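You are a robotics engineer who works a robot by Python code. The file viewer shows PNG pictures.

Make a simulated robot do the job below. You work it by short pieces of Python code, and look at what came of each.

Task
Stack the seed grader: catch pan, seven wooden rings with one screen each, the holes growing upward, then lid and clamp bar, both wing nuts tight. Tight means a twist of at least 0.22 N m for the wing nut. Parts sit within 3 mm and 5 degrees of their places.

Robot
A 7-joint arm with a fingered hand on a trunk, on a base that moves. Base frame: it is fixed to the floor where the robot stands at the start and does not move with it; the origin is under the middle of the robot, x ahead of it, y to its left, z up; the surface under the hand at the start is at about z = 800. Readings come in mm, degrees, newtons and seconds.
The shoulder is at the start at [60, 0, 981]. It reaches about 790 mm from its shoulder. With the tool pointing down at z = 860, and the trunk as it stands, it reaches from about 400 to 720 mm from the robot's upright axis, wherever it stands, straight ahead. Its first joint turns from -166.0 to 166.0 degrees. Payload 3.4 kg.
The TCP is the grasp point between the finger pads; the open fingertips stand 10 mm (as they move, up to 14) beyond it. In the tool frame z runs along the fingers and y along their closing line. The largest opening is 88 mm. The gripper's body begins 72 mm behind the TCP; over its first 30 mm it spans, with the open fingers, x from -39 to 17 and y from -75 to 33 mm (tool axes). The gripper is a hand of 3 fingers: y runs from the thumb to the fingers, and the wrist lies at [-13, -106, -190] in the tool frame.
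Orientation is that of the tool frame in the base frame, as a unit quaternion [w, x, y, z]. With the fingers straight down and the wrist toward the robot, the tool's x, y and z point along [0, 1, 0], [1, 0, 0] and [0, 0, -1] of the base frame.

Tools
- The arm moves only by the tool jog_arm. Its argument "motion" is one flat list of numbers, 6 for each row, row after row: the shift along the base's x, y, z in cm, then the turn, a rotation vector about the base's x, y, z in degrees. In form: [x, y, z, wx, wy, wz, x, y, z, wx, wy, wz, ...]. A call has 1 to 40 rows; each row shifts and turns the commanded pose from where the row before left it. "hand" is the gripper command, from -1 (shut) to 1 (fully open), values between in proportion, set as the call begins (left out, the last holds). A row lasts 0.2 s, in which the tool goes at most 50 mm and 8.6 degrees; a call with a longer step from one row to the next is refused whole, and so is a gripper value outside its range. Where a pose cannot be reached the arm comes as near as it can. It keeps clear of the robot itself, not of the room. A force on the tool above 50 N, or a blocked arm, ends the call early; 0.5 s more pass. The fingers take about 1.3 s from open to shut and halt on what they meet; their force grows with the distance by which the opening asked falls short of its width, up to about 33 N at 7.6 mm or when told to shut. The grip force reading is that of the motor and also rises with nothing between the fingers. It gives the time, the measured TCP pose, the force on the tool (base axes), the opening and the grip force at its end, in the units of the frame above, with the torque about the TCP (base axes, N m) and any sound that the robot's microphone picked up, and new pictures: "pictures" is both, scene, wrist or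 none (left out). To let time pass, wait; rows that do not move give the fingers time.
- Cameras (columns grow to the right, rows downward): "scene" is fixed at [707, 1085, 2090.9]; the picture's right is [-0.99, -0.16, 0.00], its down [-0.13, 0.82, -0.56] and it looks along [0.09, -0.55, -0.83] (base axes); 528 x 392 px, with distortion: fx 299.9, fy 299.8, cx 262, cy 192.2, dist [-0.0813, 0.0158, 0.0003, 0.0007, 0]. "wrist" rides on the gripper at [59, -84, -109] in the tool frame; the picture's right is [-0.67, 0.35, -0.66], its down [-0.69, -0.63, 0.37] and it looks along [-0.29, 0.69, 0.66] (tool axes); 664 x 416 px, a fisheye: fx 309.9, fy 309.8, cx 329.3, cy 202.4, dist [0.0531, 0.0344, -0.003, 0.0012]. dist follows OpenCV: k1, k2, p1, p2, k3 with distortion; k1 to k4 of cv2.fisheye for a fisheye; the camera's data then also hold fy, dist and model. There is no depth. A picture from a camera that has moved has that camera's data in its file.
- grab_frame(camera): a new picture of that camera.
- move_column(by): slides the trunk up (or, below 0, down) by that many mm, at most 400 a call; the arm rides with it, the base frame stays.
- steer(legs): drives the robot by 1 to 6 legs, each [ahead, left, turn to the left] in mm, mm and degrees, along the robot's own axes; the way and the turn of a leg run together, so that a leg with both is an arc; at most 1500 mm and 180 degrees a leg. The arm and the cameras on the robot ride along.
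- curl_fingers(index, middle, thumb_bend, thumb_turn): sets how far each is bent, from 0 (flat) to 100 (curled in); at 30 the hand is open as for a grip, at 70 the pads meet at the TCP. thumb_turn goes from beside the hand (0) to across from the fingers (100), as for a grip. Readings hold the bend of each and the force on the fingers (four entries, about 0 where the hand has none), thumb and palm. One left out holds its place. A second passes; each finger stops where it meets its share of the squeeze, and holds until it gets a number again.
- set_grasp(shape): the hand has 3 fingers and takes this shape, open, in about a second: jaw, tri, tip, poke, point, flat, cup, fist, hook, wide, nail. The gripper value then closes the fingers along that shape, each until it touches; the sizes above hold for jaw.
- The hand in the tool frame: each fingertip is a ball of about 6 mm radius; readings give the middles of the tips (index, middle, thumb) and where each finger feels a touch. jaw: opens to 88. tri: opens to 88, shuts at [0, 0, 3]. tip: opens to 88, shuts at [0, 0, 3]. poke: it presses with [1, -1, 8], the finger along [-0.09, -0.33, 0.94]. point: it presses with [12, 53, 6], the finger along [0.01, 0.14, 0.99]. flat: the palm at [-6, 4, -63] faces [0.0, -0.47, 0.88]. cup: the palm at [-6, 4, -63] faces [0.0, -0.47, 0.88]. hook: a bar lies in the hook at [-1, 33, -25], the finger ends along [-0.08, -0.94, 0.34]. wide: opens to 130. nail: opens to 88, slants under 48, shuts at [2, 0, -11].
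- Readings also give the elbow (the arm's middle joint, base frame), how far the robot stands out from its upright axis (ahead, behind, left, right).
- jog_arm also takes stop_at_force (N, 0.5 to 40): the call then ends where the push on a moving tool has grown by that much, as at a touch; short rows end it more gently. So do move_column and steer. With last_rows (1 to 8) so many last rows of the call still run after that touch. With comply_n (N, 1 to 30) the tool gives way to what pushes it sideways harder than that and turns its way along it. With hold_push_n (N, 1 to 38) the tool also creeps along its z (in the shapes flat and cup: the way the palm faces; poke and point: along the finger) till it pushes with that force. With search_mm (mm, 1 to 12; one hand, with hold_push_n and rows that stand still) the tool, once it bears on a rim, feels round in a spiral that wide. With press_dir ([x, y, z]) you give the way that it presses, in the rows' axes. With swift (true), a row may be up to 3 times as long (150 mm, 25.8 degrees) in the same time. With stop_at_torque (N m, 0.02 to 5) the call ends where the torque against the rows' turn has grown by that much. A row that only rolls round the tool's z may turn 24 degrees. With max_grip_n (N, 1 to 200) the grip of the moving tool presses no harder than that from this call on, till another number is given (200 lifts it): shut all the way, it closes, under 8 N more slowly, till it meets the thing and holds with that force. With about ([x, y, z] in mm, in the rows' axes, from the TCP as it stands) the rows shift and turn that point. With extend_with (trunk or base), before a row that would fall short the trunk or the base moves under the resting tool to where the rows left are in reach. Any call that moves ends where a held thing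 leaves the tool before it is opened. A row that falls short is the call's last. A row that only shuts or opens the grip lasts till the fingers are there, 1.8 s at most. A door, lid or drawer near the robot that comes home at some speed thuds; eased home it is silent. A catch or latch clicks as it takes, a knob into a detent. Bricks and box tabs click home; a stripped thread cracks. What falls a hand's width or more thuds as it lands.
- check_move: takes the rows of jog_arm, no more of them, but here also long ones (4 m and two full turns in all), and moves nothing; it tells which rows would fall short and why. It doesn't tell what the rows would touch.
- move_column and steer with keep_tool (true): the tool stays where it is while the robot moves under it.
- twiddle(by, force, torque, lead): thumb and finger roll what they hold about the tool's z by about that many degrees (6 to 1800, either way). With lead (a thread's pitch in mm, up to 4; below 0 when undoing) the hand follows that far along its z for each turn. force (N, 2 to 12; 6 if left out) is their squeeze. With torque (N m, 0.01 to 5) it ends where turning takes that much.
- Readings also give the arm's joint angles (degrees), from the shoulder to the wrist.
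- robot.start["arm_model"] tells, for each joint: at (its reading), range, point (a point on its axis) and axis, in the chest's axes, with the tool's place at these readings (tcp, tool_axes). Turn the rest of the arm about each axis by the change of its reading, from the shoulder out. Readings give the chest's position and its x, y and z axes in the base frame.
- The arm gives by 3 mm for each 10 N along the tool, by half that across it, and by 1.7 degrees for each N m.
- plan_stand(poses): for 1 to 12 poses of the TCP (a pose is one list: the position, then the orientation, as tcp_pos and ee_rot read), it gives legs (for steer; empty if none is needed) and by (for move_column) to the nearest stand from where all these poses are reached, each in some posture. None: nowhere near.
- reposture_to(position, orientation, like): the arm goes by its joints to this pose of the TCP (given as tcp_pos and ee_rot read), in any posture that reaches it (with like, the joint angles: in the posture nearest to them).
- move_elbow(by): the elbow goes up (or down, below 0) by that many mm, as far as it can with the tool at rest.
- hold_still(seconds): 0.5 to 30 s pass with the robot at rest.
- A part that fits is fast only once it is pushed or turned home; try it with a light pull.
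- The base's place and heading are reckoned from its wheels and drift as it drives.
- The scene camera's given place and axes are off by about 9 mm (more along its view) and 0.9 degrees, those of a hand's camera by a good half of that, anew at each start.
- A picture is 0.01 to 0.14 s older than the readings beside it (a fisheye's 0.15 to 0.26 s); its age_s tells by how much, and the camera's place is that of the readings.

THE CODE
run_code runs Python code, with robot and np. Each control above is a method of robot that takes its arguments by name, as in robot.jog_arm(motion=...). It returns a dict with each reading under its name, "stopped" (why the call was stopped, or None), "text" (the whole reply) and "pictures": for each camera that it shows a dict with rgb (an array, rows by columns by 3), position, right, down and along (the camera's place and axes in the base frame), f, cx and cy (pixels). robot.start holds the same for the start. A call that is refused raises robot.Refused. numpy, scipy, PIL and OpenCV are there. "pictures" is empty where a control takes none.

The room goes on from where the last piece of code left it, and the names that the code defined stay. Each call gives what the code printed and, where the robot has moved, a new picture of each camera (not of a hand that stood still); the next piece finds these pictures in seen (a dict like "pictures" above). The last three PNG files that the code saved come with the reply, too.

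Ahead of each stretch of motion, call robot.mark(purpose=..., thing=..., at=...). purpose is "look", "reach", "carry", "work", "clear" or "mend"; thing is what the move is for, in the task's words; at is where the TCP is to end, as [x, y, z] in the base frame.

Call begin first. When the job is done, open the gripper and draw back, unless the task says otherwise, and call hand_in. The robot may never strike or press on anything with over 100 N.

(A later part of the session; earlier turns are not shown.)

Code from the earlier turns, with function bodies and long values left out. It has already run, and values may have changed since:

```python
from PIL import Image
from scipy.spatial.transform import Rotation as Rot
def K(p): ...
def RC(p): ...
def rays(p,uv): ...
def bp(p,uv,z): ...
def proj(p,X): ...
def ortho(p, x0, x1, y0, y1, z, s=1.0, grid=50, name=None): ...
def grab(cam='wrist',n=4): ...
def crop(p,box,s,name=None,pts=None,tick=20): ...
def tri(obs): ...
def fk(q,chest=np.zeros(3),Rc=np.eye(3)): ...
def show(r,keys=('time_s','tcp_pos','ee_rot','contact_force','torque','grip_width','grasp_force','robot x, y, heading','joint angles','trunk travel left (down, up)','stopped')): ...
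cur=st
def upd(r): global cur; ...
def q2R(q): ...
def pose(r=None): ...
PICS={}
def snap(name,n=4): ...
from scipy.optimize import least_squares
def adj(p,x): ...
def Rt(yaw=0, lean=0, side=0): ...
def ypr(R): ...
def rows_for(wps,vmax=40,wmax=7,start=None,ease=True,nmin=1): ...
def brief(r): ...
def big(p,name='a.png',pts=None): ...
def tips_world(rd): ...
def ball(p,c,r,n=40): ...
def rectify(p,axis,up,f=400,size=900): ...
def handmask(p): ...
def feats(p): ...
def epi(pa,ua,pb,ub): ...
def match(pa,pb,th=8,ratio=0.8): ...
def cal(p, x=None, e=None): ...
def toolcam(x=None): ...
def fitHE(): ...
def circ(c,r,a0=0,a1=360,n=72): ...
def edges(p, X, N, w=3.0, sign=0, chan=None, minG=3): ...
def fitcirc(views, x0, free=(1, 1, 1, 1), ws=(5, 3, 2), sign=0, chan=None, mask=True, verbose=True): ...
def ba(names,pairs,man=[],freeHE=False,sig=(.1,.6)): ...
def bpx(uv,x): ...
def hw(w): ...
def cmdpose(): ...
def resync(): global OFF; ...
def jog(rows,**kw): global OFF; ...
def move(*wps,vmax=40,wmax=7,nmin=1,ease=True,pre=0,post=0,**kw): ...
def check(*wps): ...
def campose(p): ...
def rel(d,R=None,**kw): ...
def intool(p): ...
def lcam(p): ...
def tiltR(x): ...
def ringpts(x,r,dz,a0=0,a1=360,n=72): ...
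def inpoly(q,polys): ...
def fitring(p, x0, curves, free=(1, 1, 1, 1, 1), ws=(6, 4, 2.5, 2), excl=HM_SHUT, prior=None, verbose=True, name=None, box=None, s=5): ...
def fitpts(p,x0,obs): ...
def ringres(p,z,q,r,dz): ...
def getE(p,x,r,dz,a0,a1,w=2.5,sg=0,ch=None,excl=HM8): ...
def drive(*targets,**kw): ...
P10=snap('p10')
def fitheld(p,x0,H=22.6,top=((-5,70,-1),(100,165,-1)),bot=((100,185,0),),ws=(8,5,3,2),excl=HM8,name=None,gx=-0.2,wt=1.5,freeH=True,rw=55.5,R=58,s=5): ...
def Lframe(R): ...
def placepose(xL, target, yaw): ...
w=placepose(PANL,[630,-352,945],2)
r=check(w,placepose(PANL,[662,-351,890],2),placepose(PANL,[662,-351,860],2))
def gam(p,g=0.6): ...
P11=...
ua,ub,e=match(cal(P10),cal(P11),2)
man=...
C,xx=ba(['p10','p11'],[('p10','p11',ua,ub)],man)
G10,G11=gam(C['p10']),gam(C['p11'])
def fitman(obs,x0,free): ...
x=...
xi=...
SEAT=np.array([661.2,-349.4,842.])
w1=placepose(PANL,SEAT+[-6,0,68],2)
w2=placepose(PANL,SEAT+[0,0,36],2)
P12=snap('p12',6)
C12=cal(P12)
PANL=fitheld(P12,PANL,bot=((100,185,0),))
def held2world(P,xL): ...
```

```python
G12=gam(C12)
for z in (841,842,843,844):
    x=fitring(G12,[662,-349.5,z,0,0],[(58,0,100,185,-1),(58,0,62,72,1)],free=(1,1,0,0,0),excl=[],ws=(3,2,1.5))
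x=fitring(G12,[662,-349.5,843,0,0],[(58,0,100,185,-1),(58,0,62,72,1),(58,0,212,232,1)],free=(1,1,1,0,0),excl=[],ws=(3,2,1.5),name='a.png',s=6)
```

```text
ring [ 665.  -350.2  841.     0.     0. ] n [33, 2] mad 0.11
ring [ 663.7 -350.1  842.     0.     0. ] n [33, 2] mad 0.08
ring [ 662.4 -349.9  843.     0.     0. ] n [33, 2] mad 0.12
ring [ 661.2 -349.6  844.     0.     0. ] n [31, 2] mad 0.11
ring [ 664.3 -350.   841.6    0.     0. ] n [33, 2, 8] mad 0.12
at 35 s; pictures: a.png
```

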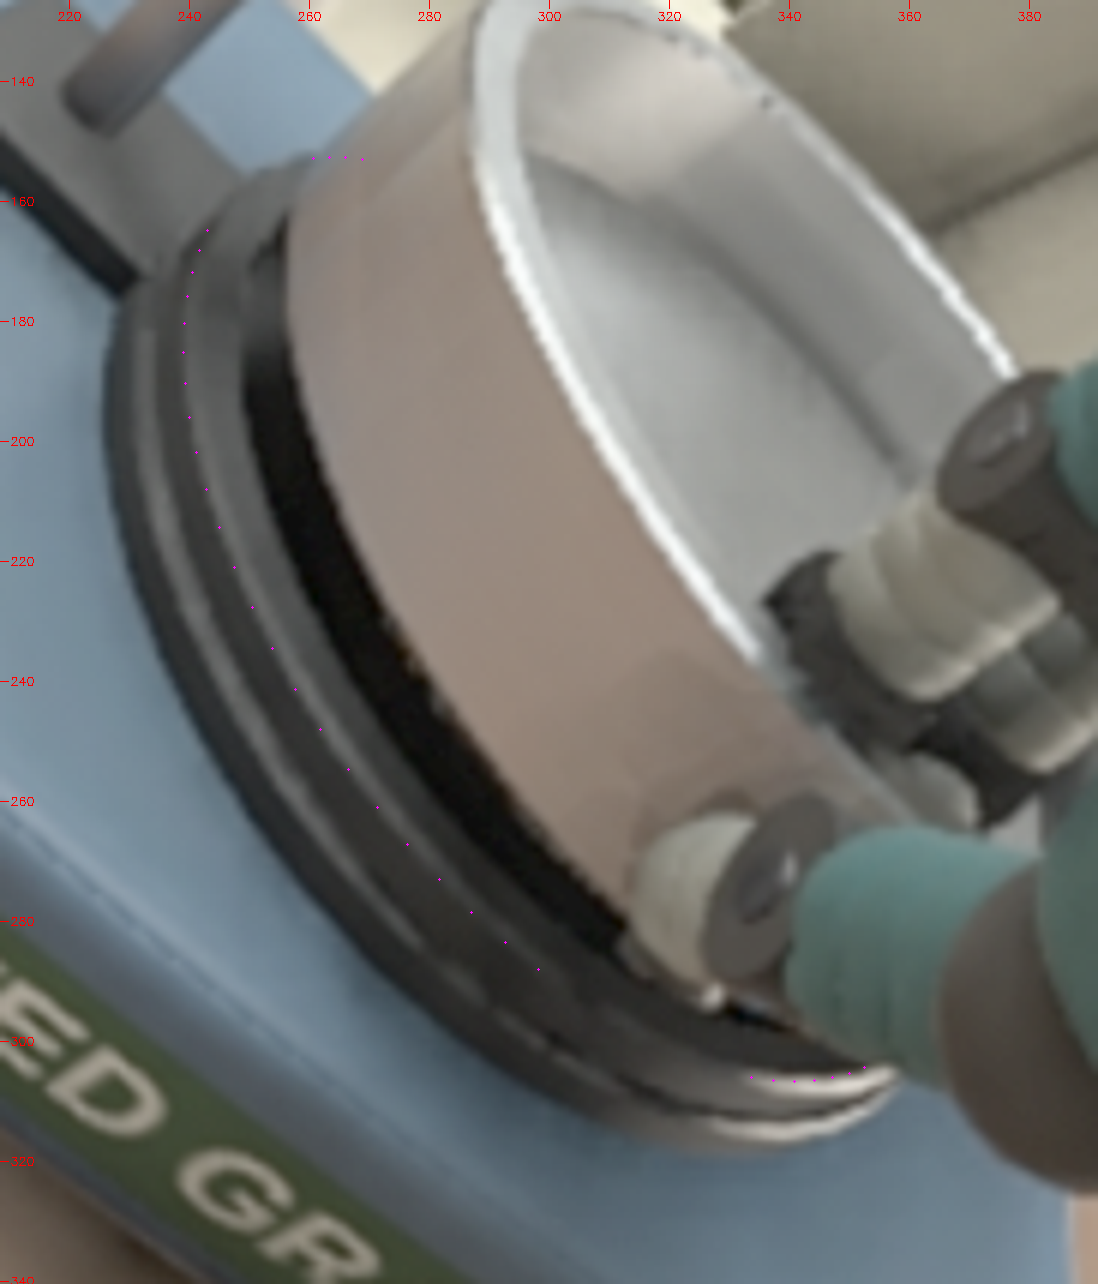

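```python
def drow(*ds): return np.array([[d[0]/10,d[1]/10,d[2]/10,0,0,0] for d in ds])
jog(drow([1.2,3.0,-2],[0,0,-3],[0,0,-3],[0,0,-2],[0,0,-2],[0,0,-1.5],[0,0,-1.5]),stop_at_force=3)
P13=snap('p13',6); C13=cal(P13)
PANL=fitheld(P13,PANL,bot=((100,185,0),))
print(held2world(P13,PANL))
crop(gam(C13),(200,100,420,340),5,'a.png',np.vstack([proj(C13,circ([662.3,-349.9,843],58,60,270))]));
```

```text
t=36.4 p=[ 609.2 -352.3  857.5] ypl=[ 1.8 20.4  0.1] F=[-0.3, -0.6, -0.7] T=[-0.02, 0.06, -0.03] w=0.0 g=32.8 stop=stopped in row 6: the force on the tool changed by as much as was asked; the commanded pose now lies on the row's line, as far along as the tool got
   meas-cmd [ 1.1 -1.6  5.6] rot [ 0.1 -0.2 -0.2] ff [23.1, 10.8, 0.0, 0.1, 33.9, 0.0] touch [[5.5, 1.8, 3.0], [-8.5, 2.0, 2.3], [1.3, -3.8, 2.8]]
time_s: 36.4
tcp_pos: [609.2, -352.3, 857.5]
ee_rot: [0.123, 0.685, 0.707, 0.128]
contact_force: [-0.3, -0.6, -0.7]
torque: [-0.02, 0.06, -0.03]
grip_width: 0.0
grasp_force: 32.8
shape: wide
bend: [70.0, 71.0, 68.0, 100.0]
finger forces: [23.1, 10.8, 0.0, 0.1, 33.9, 0.0]
fingertips: [[5.8, 3.8, 3.1], [-9.1, 5.3, 3.2], [0.9, -7.5, 2.3]]
touch: [[5.5, 1.8, 3.0], [-8.5, 2.0, 2.3], [1.3, -3.8, 2.8]]
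joint angles: [-96.6, -17.9, -98.5, 143.5, 19.5, -25.8, -33.1]
elbow: [243.0, -444.1, 1225.6]
joints allow a turn about the tool's z of: [340.0, -230.0]
trunk travel left (down, up): [-454.0, 136.0]
robot x, y, heading: [137.1, -369.2, 2.9]
stands out: [502.0, 259.0, 276.0, 276.0]
chest position: [135.0, -370.0, 981.0]
chest axes: [[0.9987, 0.0518, 0.0004], [-0.0518, 0.9987, -0.0004], [-0.0004, 0.0004, 1.0]]
stopped in row 6: the force on the tool changed by as much as was asked; the commanded pose now lies on the row's line, as far along as the tool got
held [ 55.9   0.6  -5.6  -0.2  16.7 -22.8] grip [-0.1  0.6  0.8] 45 32 mad 0.15
(array([ 661.8, -350.4,  872.7]), array([ 0.1, -3.7]))
at 36 s; pictures: scene, wrist, a.png
```

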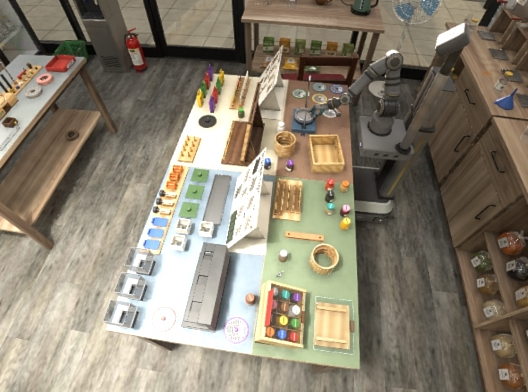

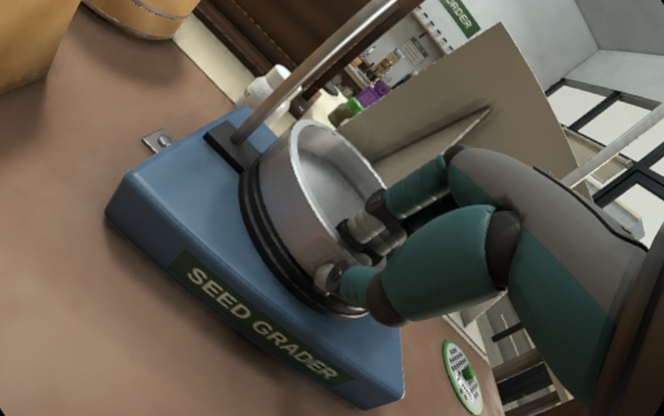

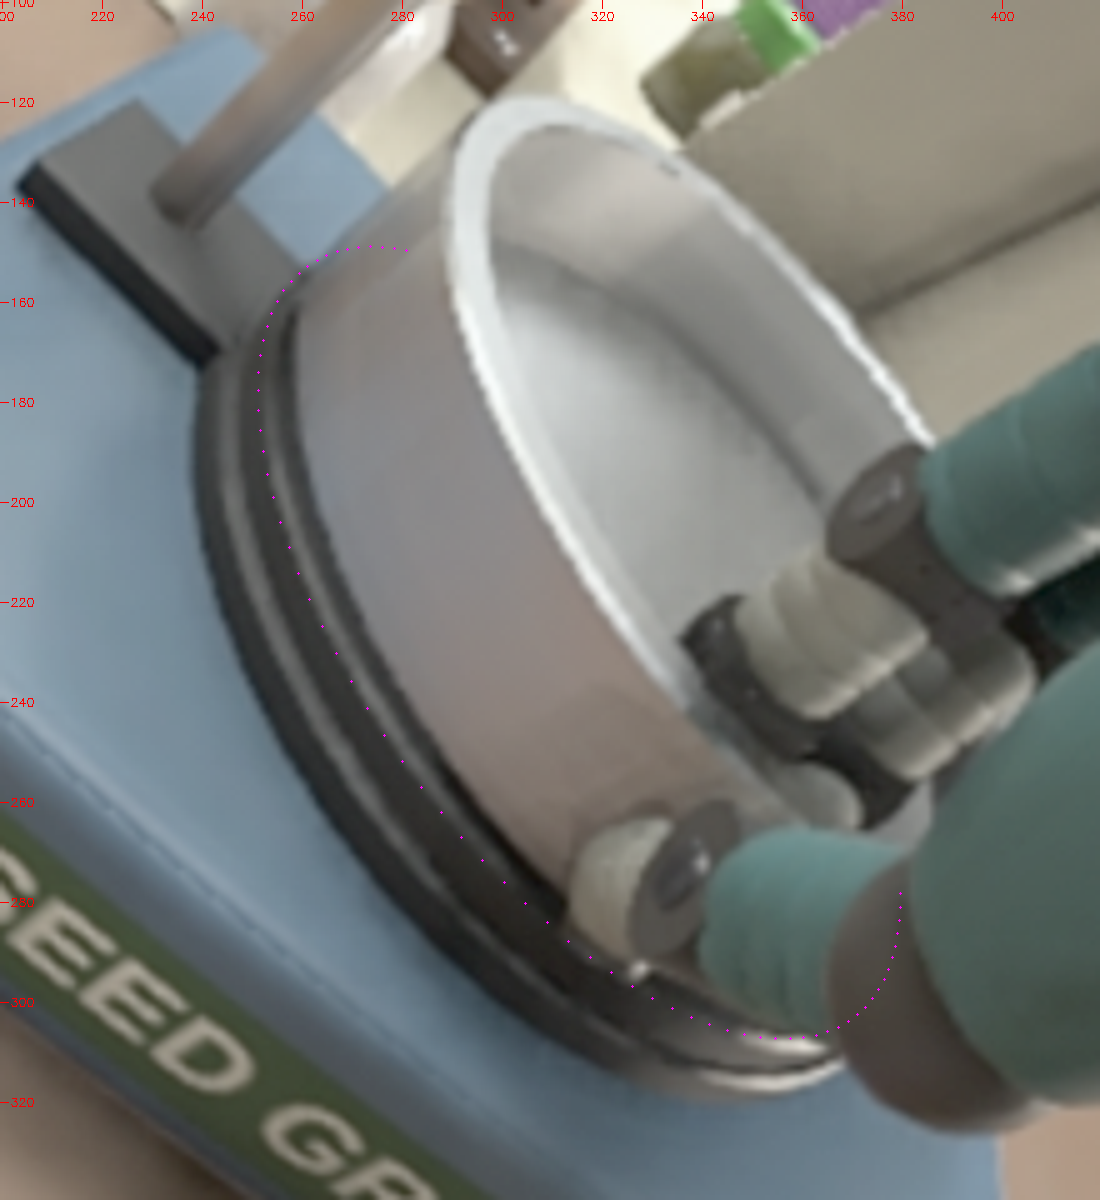

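```python
def track(pa,pb,th=1.5):
    ua,ub,e=match(cal(PICS[pa]),cal(PICS[pb]),3); k=np.abs(e-np.median(e))<th; return (pa,pb,ua[k],ub[k])
prs=[track('p10','p11'),track('p11','p12'),track('p12','p13'),track('p10','p12'),track('p11','p13')]; print([len(p[2]) for p in prs])
a=crop(gam(C12),(130,100,290,200),6); b=crop(gam(C13),(130,100,290,200),6)
Image.fromarray(np.vstack([a,b])).save('a.png')
man=[{'p10':(171,202.5),'p11':(184,169.3),'p12':(217,123.5),'p13':(226.5,119.3)}]
C,xx=ba(['p10','p11','p12','p13'],prs,man)
for m in man: print(tri([(C[n],uv) for n,uv in m.items()]))
G={n:gam(C[n]) for n in C}
for z in (840,843,846):
    x0=[662.3-(z-843)*1.1,-349.9+(z-843)*.25,z,0,0]
    fitring(G['p10'],x0,[(58,0,-65,60,1),(58,0,115,170,-1)],free=(1,1,0,0,0),excl=[],ws=(3,2,1.5))
    fitring(G['p11'],x0,[(58,0,35,65,1),(58,0,110,180,-1)],free=(1,1,0,0,0),excl=[],ws=(3,2,1.5))
    fitring(G['p12'],x0,[(58,0,100,185,-1),(58,0,62,72,1)],free=(1,1,0,0,0),excl=[],ws=(3,2,1.5))
    fitring(G['p13'],x0,[(58,0,95,165,-1)],free=(1,1,0,0,0),excl=[],ws=(3,2,1.5))
```

```text
[188, 142, 322, 106, 118]
[[0.0, 0.0, 0.0, 0.0, 0.0, 0.0], [0.03, -0.01, 0.02, 0.17, -0.32, 0.01], [-0.03, 0.01, -0.04, 0.46, 0.05, 0.29], [0.01, 0.01, -0.08, -0.71, 0.23, -0.06], [-0.03, -0.04, 0.09, 0.08, 0.04, -0.25]]
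(array([ 669. , -261.9,  839.7]), [[-0.1, 0.1], [0.5, 0.0], [-0.2, -0.3], [-0.3, 0.1]])
ring [ 663.8 -350.   840.     0.     0. ] n [50, 22] mad 0.26
ring [ 664.6 -349.4  840.     0.     0. ] n [12, 28] mad 0.37
ring [ 665.4 -350.5  840.     0.     0. ] n [34, 0] mad 0.16
ring [ 666.8 -350.9  840.     0.     0. ] n [21] mad 0.1
ring [ 660.8 -350.1  843.     0.     0. ] n [50, 22] mad 0.13
ring [ 661.1 -349.9  843.     0.     0. ] n [12, 28] mad 0.2
ring [ 661.5 -349.9  843.     0.     0. ] n [33, 2] mad 0.12
ring [ 662.4 -350.3  843.     0.     0. ] n [21] mad 0.09
ring [ 658.  -350.4  846.     0.     0. ] n [50, 22] mad 0.34
ring [ 657.9 -350.3  846.     0.     0. ] n [12, 28] mad 0.19
ring [ 657.7 -349.3  846.     0.     0. ] n [30, 3] mad 0.18
ring [ 658.  -349.6  846.     0.     0. ] n [20] mad 0.14
at 36 s; pictures: a.png
```

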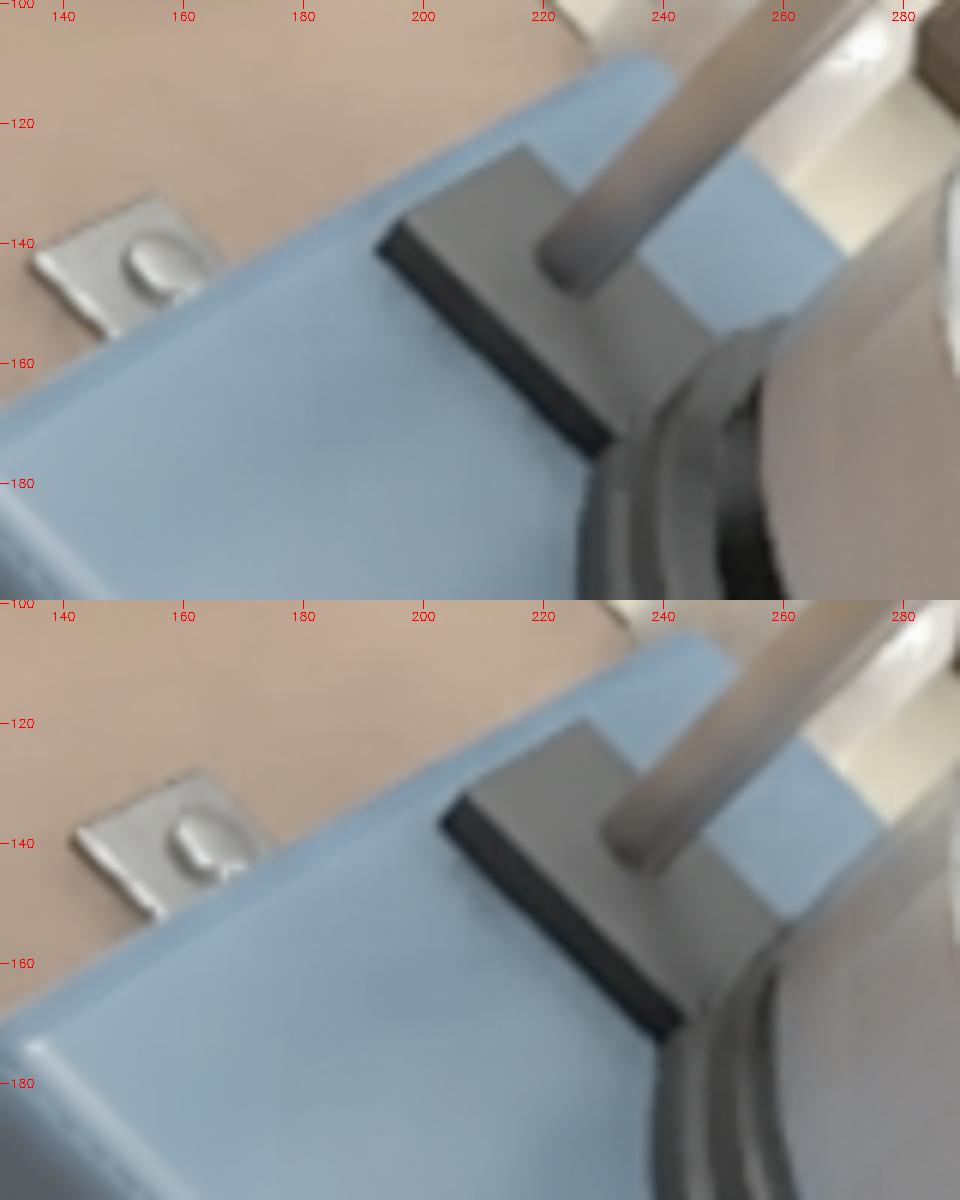

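```python
SEAT=np.array([658.3,-350,845.7])
jog([[-.25,0.02,0,0,0.5,0],[-.2,0,0,0,1.5,0],[0,0,-.05,0,2,0],[0,0,-.05,0,0.5,0]])
P14=snap('p14',6); C14=cal(P14)
PANL=fitheld(P14,PANL,bot=((100,185,0),))
print(held2world(P14,PANL))
crop(gam(C14),(200,100,420,340),5,'a.png',np.vstack([proj(C14,circ(SEAT,58,60,270))]));
```

```text
t=37.5 p=[ 605.  -350.4  857.4] ypl=[ 1.7 16.2  0.5] F=[2.5, -0.8, 3.7] T=[-0.02, 0.06, -0.02] w=0.0 g=32.7 stop=None
   meas-cmd [0.3 1.7 0.9] rot [ 0.3 -0.2  0.1] ff [23.4, 10.8, 0.0, 0.0, 31.8, 0.1] touch [[4.7, 2.3, 2.7], [-9.0, 2.6, 1.3], [0.8, -3.9, 1.2]]
held [ 56.1   0.3  -3.7  -0.   14.4 -22.6] grip [-0.1  0.3  0.4] 49 31 mad 0.23
(array([ 660. , -349.5,  869.2]), array([ 0.7, -1.8]))
at 38 s; pictures: scene, wrist, a.png
```

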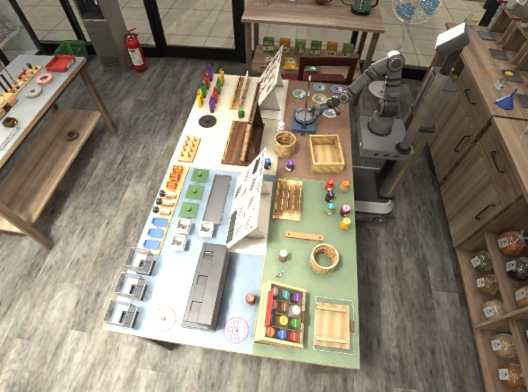

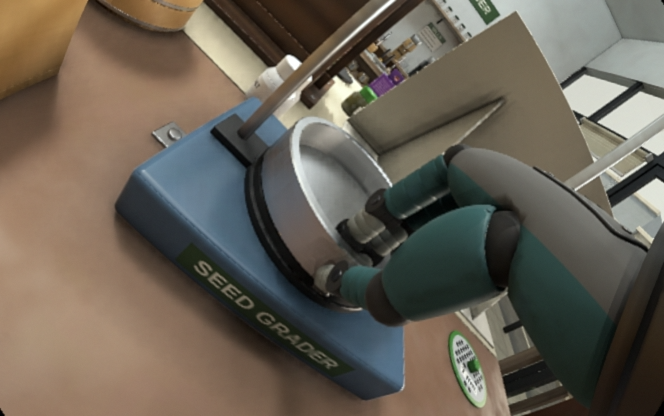

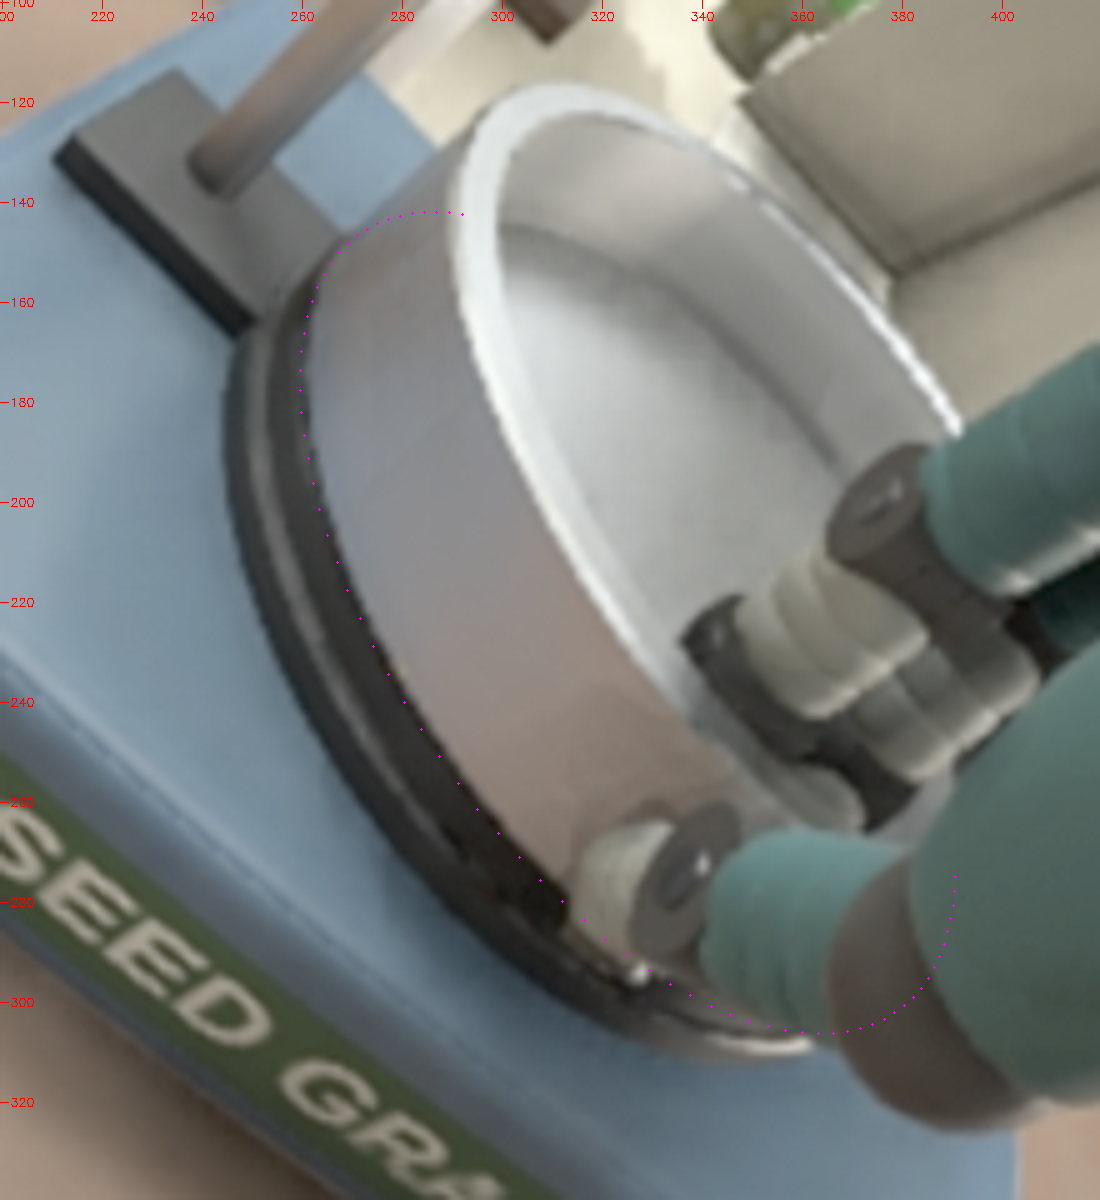

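```python
robot.mark(purpose='clear',thing='catch pan',at=[585,-352,915])
p,R=cmdpose()
move(p+[-3,0,25],([590,-355,925],Rt(0,8)),vmax=25,pre=2,hand=hw(24))
P15=snap('p15',6); C15=cal(P15)
x=fitring(C15,[658.5,-350,869,0,0],[(58,0,-20,75,0),(58,0,95,200,-1)],excl=[[(300,275),(318,230),(362,185),(440,148),(470,138),(560,180),(664,205),(664,416),(360,340),(310,315)]],ws=(3,2,1.5),name='a.png')
robot.mark(purpose='look',thing='screens',at=[490,-660,1020])
wp=[([535,-470,985],Rt(-15,3)),([490,-660,1020],Rt(-38,0))]
r=check(*wp)
```

```text
t=42.0 p=[ 588.6 -354.1  925.6] ypl=[0.2 7.9 0.1] F=[1.2, -0.3, -0.3] T=[0.0, 0.04, 0.0] w=23.2 g=0.0 stop=None
   meas-cmd [-1.4  0.9  0.6] rot [0.1 0.1 0.3] ff [0.0, 0.0, 0.0, 0.1, 0.1, 0.1] touch None
ring [ 659.3 -350.6  870.2   -0.3   -0. ] n [38, 42] mad 0.18
every row is in reach
fingertips at the last pose, as now bent (base frame): [[507.0, -667.0, 1017.0], [498.0, -679.0, 1017.0], [475.0, -648.0, 1017.0]]
at 42 s; pictures: scene, wrist, a.png
```

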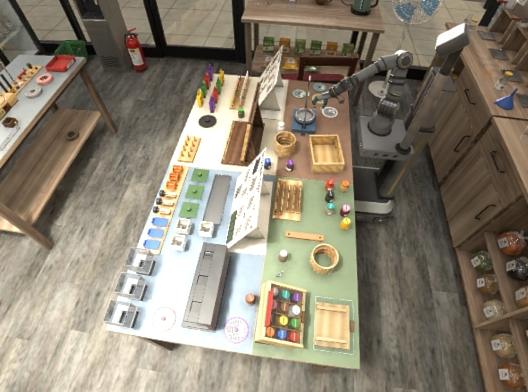

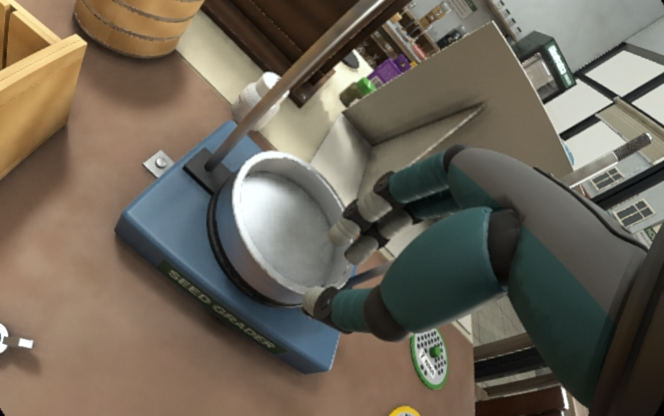

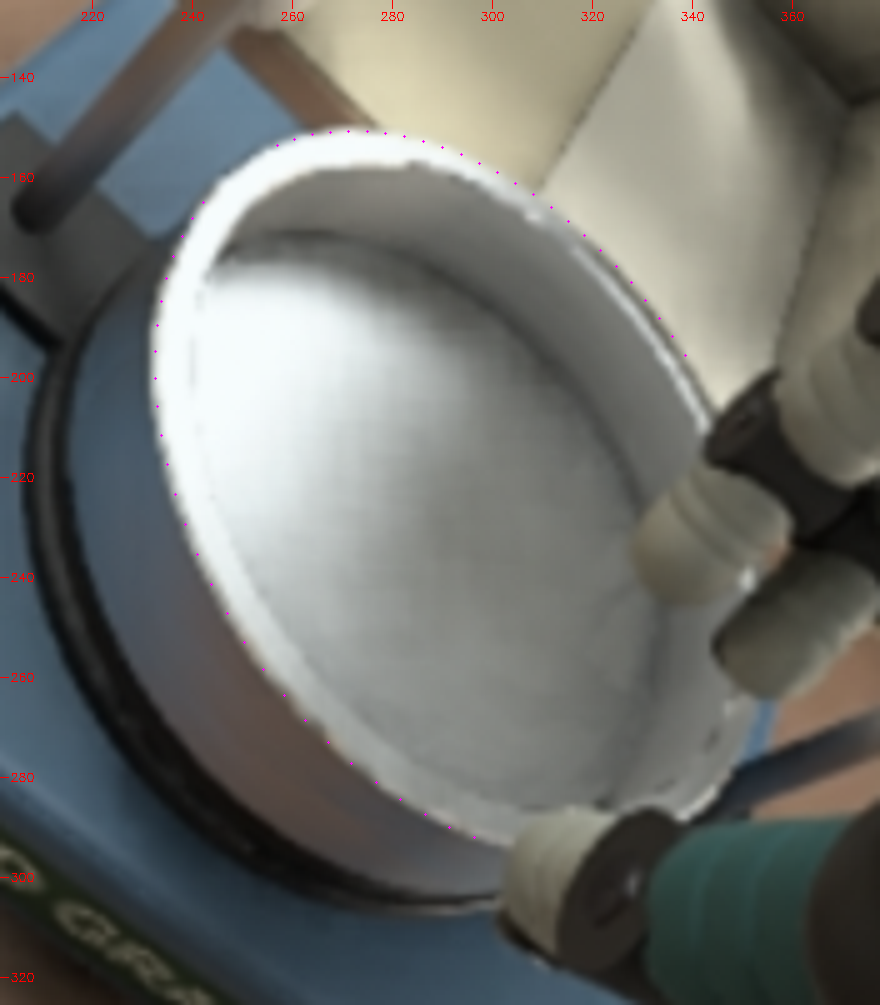

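```python
move(*wp,vmax=45); print(cur['joint angles'],cur['elbow'],cur['stands out'])
P16=snap('p16',8); C16=cal(P16)
ortho(C16,400,800,-800,-380,803,3.5,50,'a.png');
```

```text
t=44.8 p=[ 490.6 -659.4 1019.7] ypl=[-37.6  -0.    0. ] F=[0.4, 0.6, -0.3] T=[0.0, 0.02, 0.0] w=23.2 g=0.1 stop=None
   meas-cmd [ 0.   1.  -0.1] rot [-0.   0.   0.4] ff [0.1, 0.1, 0.0, 0.0, 0.0, 0.1] touch None
[-46.5, -47.9, -65.9, 109.5, 118.7, -61.2, -148.2] [100.4, -528.1, 1163.1] [379.0, 259.0, 276.0, 353.0]
at 45 s; pictures: scene, wrist, a.png
```

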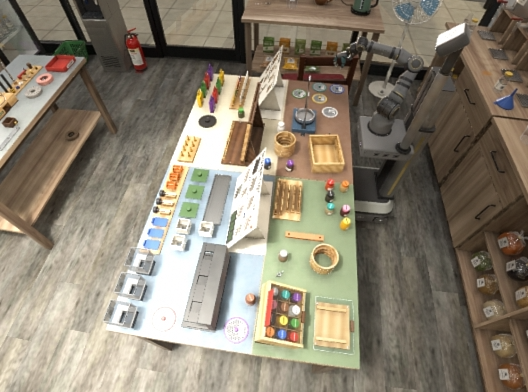

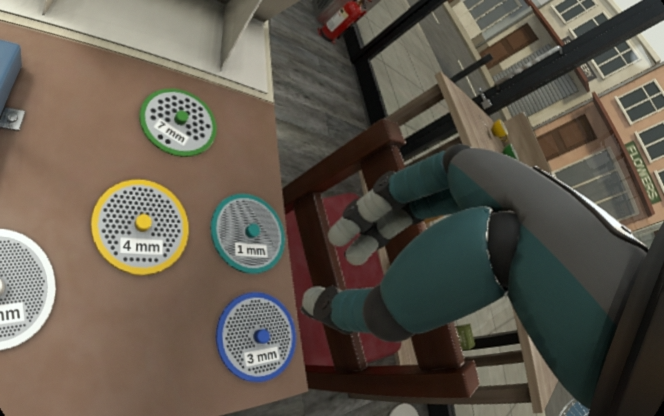

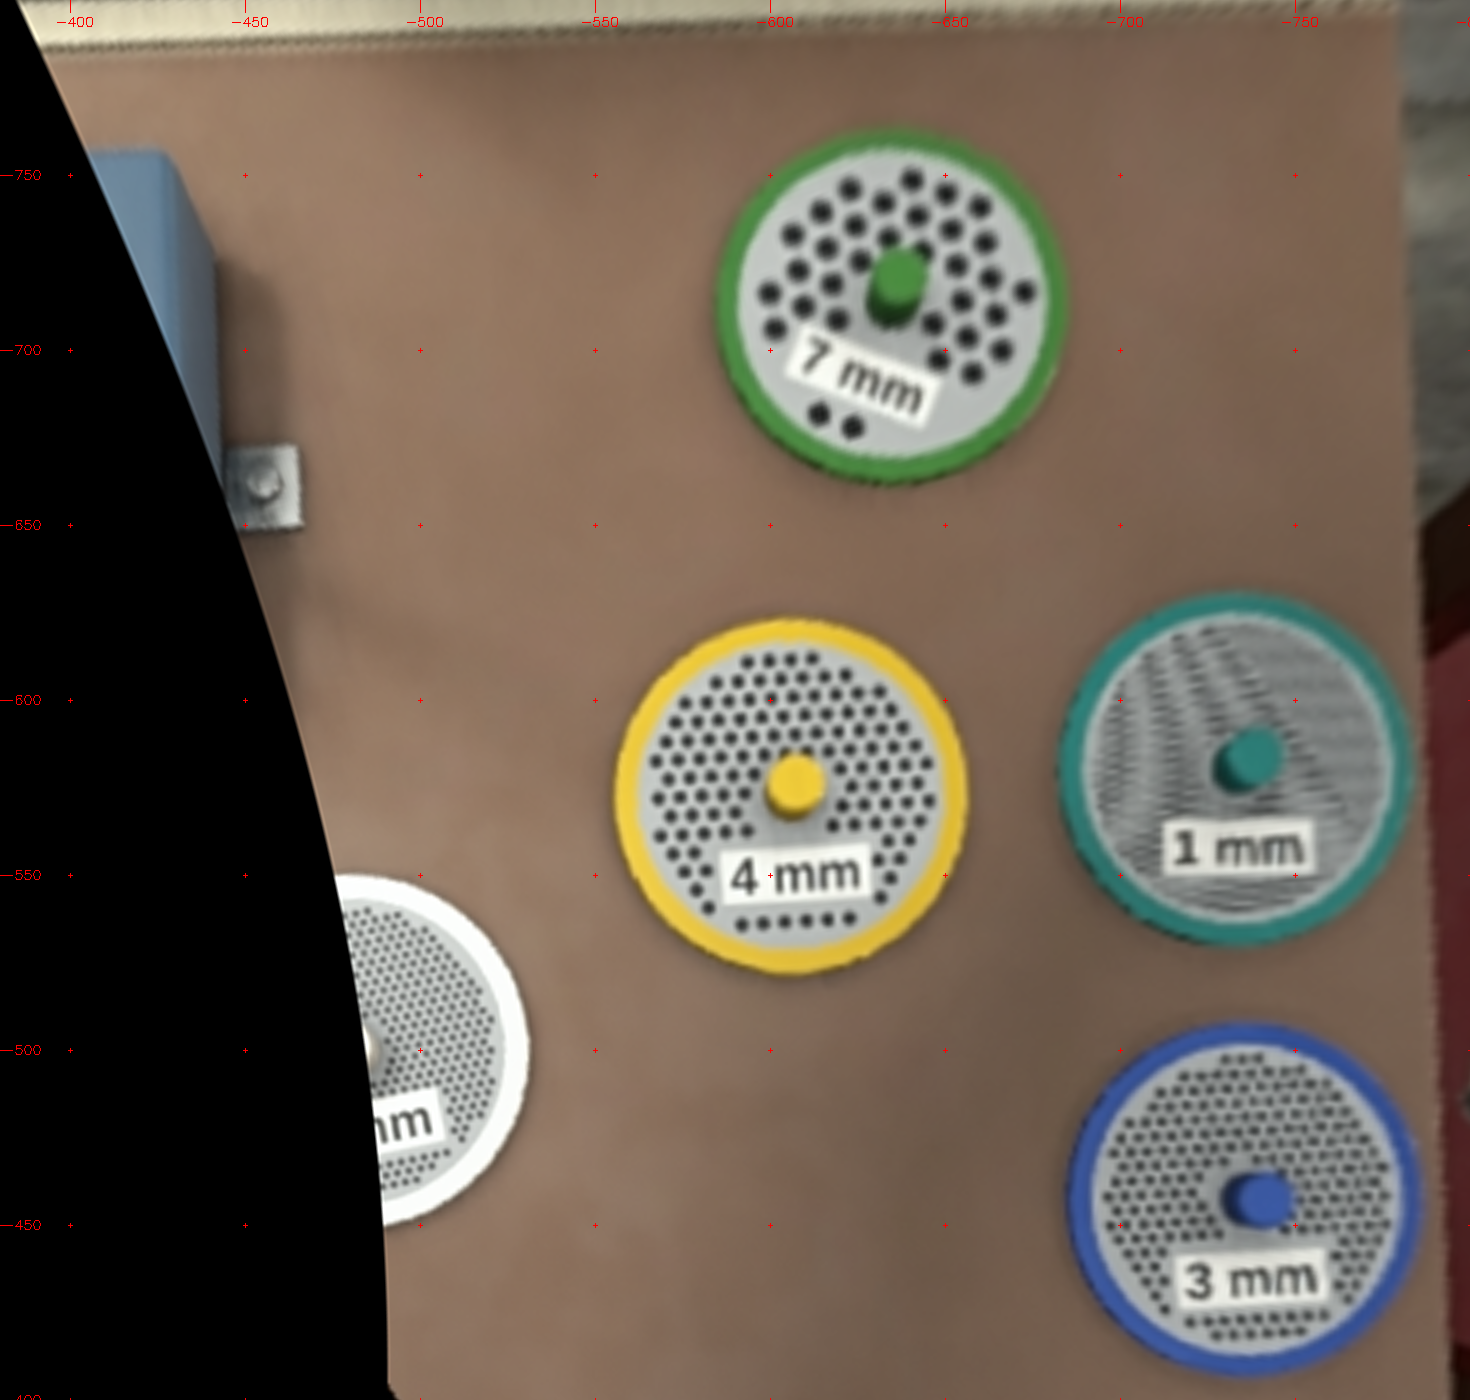

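```python
SCR={}
for n,c in dict(green=(712,-635),yellow=(572,-606),teal=(580,-734),blue=(457,-736)).items():
    SCR[n]=fitcirc([(C16,[(0,360)])],[*c,802.5,50],(1,1,0,1),sign=0,ws=(3,2),mask=False)
SCR['white']=fitcirc([(C16,[(185,360)])],[500,-481,802.5,50],(1,1,0,0),sign=-1,ws=(3,2),mask=False)
for n,uv in dict(green=(181.5,115.5),yellow=(144.3,222),teal=(253.5,230),blue=(262.5,336)).items():
    d=rays(C16,[uv])[0]; o=C16['position']; t=np.dot(SCR[n][:2]-o[:2],d[:2])/np.dot(d[:2],d[:2]); print(n,'knob top',o+t*d)
G10c=cal(P10)
print(bp(G10c,[(103,30),(185,65),(125,19),(155,79)],898))
x=fitring(G10c,[748,-88,898,0,0],[(58,0,-180,180,0)],free=(1,1,1,0,0),excl=[],ws=(6,4,2),name='a.png',s=8,box=(60,0,200,140))
RA=x[:3].copy()
def ik(p,R,q0,chest,Rc,it=60):
    q=np.array(q0,float)
    for _ in range(it):
        t,Rq,pts,ax=fk(q,chest,Rc); e=np.r_[p-t,Rot.from_matrix(R@Rq.T).as_rotvec()*200]
        J=np.vstack([np.cross(ax,t-pts).T,ax.T*200]); q+=np.degrees(J.T@np.linalg.solve(J@J.T+25*np.eye(6),e)).clip(-10,10)
    return q,np.linalg.norm(e)
def chest(): return np.array(cur['chest position']),np.array(cur['chest axes']).T
for dz in (0,-100):
    c,Rc=chest(); c=c+[0,0,dz]
    for nm,p,R in [('ringA',[696,-107,890],Rt(20,12)),('G low',[604,-350,880],Rt(2,12)),('G hi',[604,-350,1020],Rt(2,12)),('teal',[580,-734,810],Rt(-35,0)),('white',[500,-481,810],Rt(-15,0)),('green',[712,-635,810],Rt(-20,0)),('nut',[656,-275,1100],Rt(0,0))]:
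        print(dz,nm,*ik(np.array(p,float),R,[0,20,0,80,0,40,0],c,Rc))
```

```text
circle [ 709.1 -633.2  802.5   48.5] n 104 mad 0.31
circle [ 572.7 -606.2  802.5   50.3] n 120 mad 0.11
circle [ 580.6 -733.7  802.5   50.3] n 119 mad 0.13
circle [ 457.3 -736.5  802.5   50.3] n 120 mad 0.11
circle [ 499.5 -481.1  802.5   50. ] n 55 mad 0.2
green knob top [ 709.1 -633.2  817.3]
yellow knob top [ 572.3 -607.2  812.2]
teal knob top [ 580.2 -734.   811. ]
blue knob top [ 457.1 -736.5  810.6]
[[ 709.1  -55.   898. ]
 [ 797.6 -128.6  898. ]
 [ 761.   -34.2  898. ]
 [ 723.1 -142.1  898. ]]
ring [752.2 -90.7 899.6   0.    0. ] n [131] mad 0.2
0 ringA [-31.8  26.3  -7.5  98.2 -28.2   8.2  35.7] 1.3532302887602525e-13
0 G low [-19.2  -2.2 -21.6 138.   -6.1  -4.9   4.5] 4.382724608991427e-13
0 G hi [  2.3 -16.6  -0.2 123.5   2.7  24.2  -3.6] 1.2985271122071093e-13
0 teal [ 46.   33.6  -5.2  98.   39.7  15.3 -46.9] 1.701092778745683e-13
0 white [-40.8  -6.1 -69.4 149.5 -23.7  -4.   11.8] 5.364446680756784e-13
0 green [ 30.6  43.1  -3.9  81.7  24.8  20.3 -30.2] 2.510346809256659e-13
0 nut [-11.9   4.7  -2.   82.2  -9.1  57.2  15.4] 1.235848136523152e-13
-100 ringA [-21.   18.7   5.6  89.5 -20.2  24.5  23.3] 2.553135143792509e-13
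-100 G low [  2.1 -14.3  -0.4 129.    3.8  16.3  -4.8] 1.239769023038566e-13
-100 G hi [  2.1 -17.1  -0.4 105.5   1.5  42.7  -2.2] 1.7950598846359308e-13
-100 teal [ 32.4  24.6 -22.2  93.2  32.9  30.7 -35.5] 1.4161230092764103e-13
-100 white [ 12.9 -21.4 -14.1 143.1   2.1  21.2 -11.6] 3.6677185555967156e-13
-100 green [ 26.1  34.6 -10.5  76.4  21.3  34.3 -23.8] 4.3572788685268876e-13
-100 nut [-11.5  14.4  -2.1  50.2  -7.2  79.2  11.6] 1.2913049172912598e-13
at 45 s; pictures: a.png
```

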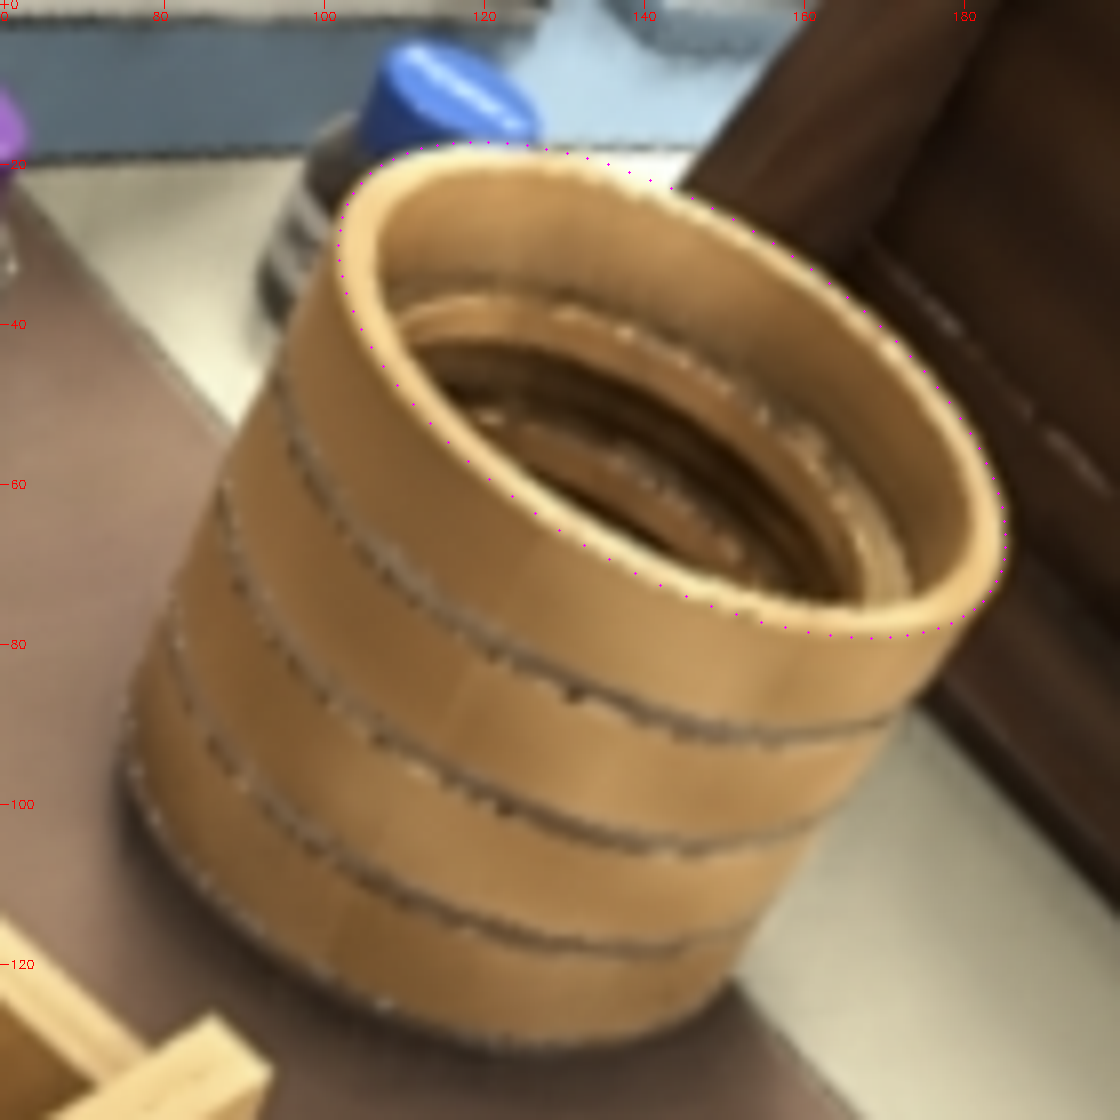

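```python
c,Rc=chest()
tgtp,tgtR=np.array([570,-160,1085.]),Rt(20,6)
q1,e=ik(tgtp,tgtR,[-25,5,0,95,0,40,0],c,Rc); print(q1,e)
q0=np.array(cur['joint angles'])
for s in np.linspace(0,1,11):
    t,R,pts,ax=fk(q0+(q1-q0)*s,c,Rc); print(round(s,1),t,ypr(R),'cam',t+R@[63,-84,-109],'wrist',pts[5],'elbow',pts[3])
```

```text
[-27.7  -9.4   0.  102.3 -10.3  45.1  15.2] 1.619157610857285e-13
0.0 [ 491.1 -661.1 1020.8] [-37.7  -0.1  -0. ] cam [ 463.3 -559.9 1129.8] wrist [ 399.8 -606.4 1210.7] elbow [ 100.1 -529.5 1166.4]
0.1 [ 537.8 -671.5 1098.7] [-43.2  19.9   2. ] cam [ 493.  -548.5 1174.6] wrist [ 404.8 -573.4 1240.5] elbow [ 103.9 -513.7 1180.8]
0.2 [ 580.5 -646.2 1183.1] [-44.  38.   8.] cam [ 513.9 -516.4 1223.4] wrist [ 410.9 -536.7 1264.7] elbow [ 109.  -497.5 1193.8]
0.3 [ 615.2 -585.  1256.3] [-39.8  52.3  14.3] cam [ 523.9 -464.5 1264. ] wrist [ 417.6 -497.4 1283.1] elbow [ 115.4 -480.9 1205.3]
0.4 [ 638.7 -496.8 1303.2] [-27.9  61.5  15.8] cam [ 522.9 -400.6 1287.6] wrist [ 424.9 -456.2 1295.5] elbow [ 122.9 -464.3 1215.3]
0.5 [ 649.  -397.4 1315.8] [-7.4 63.9  9.6] cam [ 512.9 -335.5 1292.3] wrist [ 432.3 -414.  1302.1] elbow [ 131.6 -447.9 1223.8]
0.6 [ 646.1 -303.7 1295.1] [12.  58.6  3.3] cam [ 497.6 -277.3 1282. ] wrist [ 439.4 -371.8 1303.1] elbow [ 141.3 -431.7 1230.8]
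0.7 [ 632.3 -229.2 1249.4] [22.9 47.5  2.3] cam [ 481.6 -229.3 1262.7] wrist [ 445.8 -330.1 1299. ] elbow [ 152.  -416.1 1236.3]
0.8 [ 611.8 -181.2 1191.3] [26.9 33.4  3.4] cam [ 468.5 -190.7 1238.9] wrist [ 451.1 -289.7 1290.4] elbow [ 163.5 -401.2 1240.2]
0.9 [ 589.5 -159.8 1133.2] [25.8 18.7  3.3] cam [ 460.7 -159.1 1212.8] wrist [ 454.9 -251.1 1278. ] elbow [ 175.7 -387.1 1242.8]
1.0 [ 570. -160. 1085.] [20.  6. -0.] cam [ 459.2 -133.3 1184.6] wrist [ 456.8 -214.8 1262.8] elbow [ 188.4 -373.9 1244.1]
at 45 s; pictures: none, as the robot has not moved
```

```python
def rimpose(center,yaw,lean=12,depth=7.5):
    # TCP pose that pinches the near wall, tips' middles 'depth' below the rim
    R=Rt(yaw,lean); d=np.array([np.cos(np.radians(yaw)),np.sin(np.radians(yaw)),0])
    g=np.array(center,float)-55.4*d-[0,0,depth]
    return g-R@[-1,0,2.8],R
gp,gR=rimpose(RA,18)
robot.mark(purpose='reach',thing='wooden ring',at=gp.tolist())
wp=[([535,-450,1000],Rt(-12,6)),([590,-230,985],Rt(10,10)),(gp+[-12,-4,45],gR)]
r=check(*wp,gp)
if 'every row' in r['text']:
    move(*wp,vmax=45); print(cur['joint angles'],cur['elbow'])
    P17=snap('p17',6); C17=cal(P17); big(C17,pts=proj(C17,circ(RA,58)))
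```

```text
every row is in reach
fingertips at the last pose, as now bent (base frame): [[714.0, -97.0, 896.0], [719.0, -111.0, 896.0], [681.0, -113.0, 888.0]]
t=49.4 p=[ 685.4 -112.5  938.2] ypl=[18.  11.9  0. ] F=[0.0, -0.2, 0.1] T=[0.02, 0.03, 0.0] w=23.2 g=0.1 stop=None
   meas-cmd [-1.6 -0.8 -1.5] rot [-0.   0.1 -0. ] ff [0.1, 0.0, 0.1, 0.1, 0.0, 0.0] touch None
[-38.2, 19.7, -14.5, 98.5, 164.9, -14.8, -155.4] [290.9, -294.6, 1215.5]
at 49 s; pictures: scene, wrist, a.png
```

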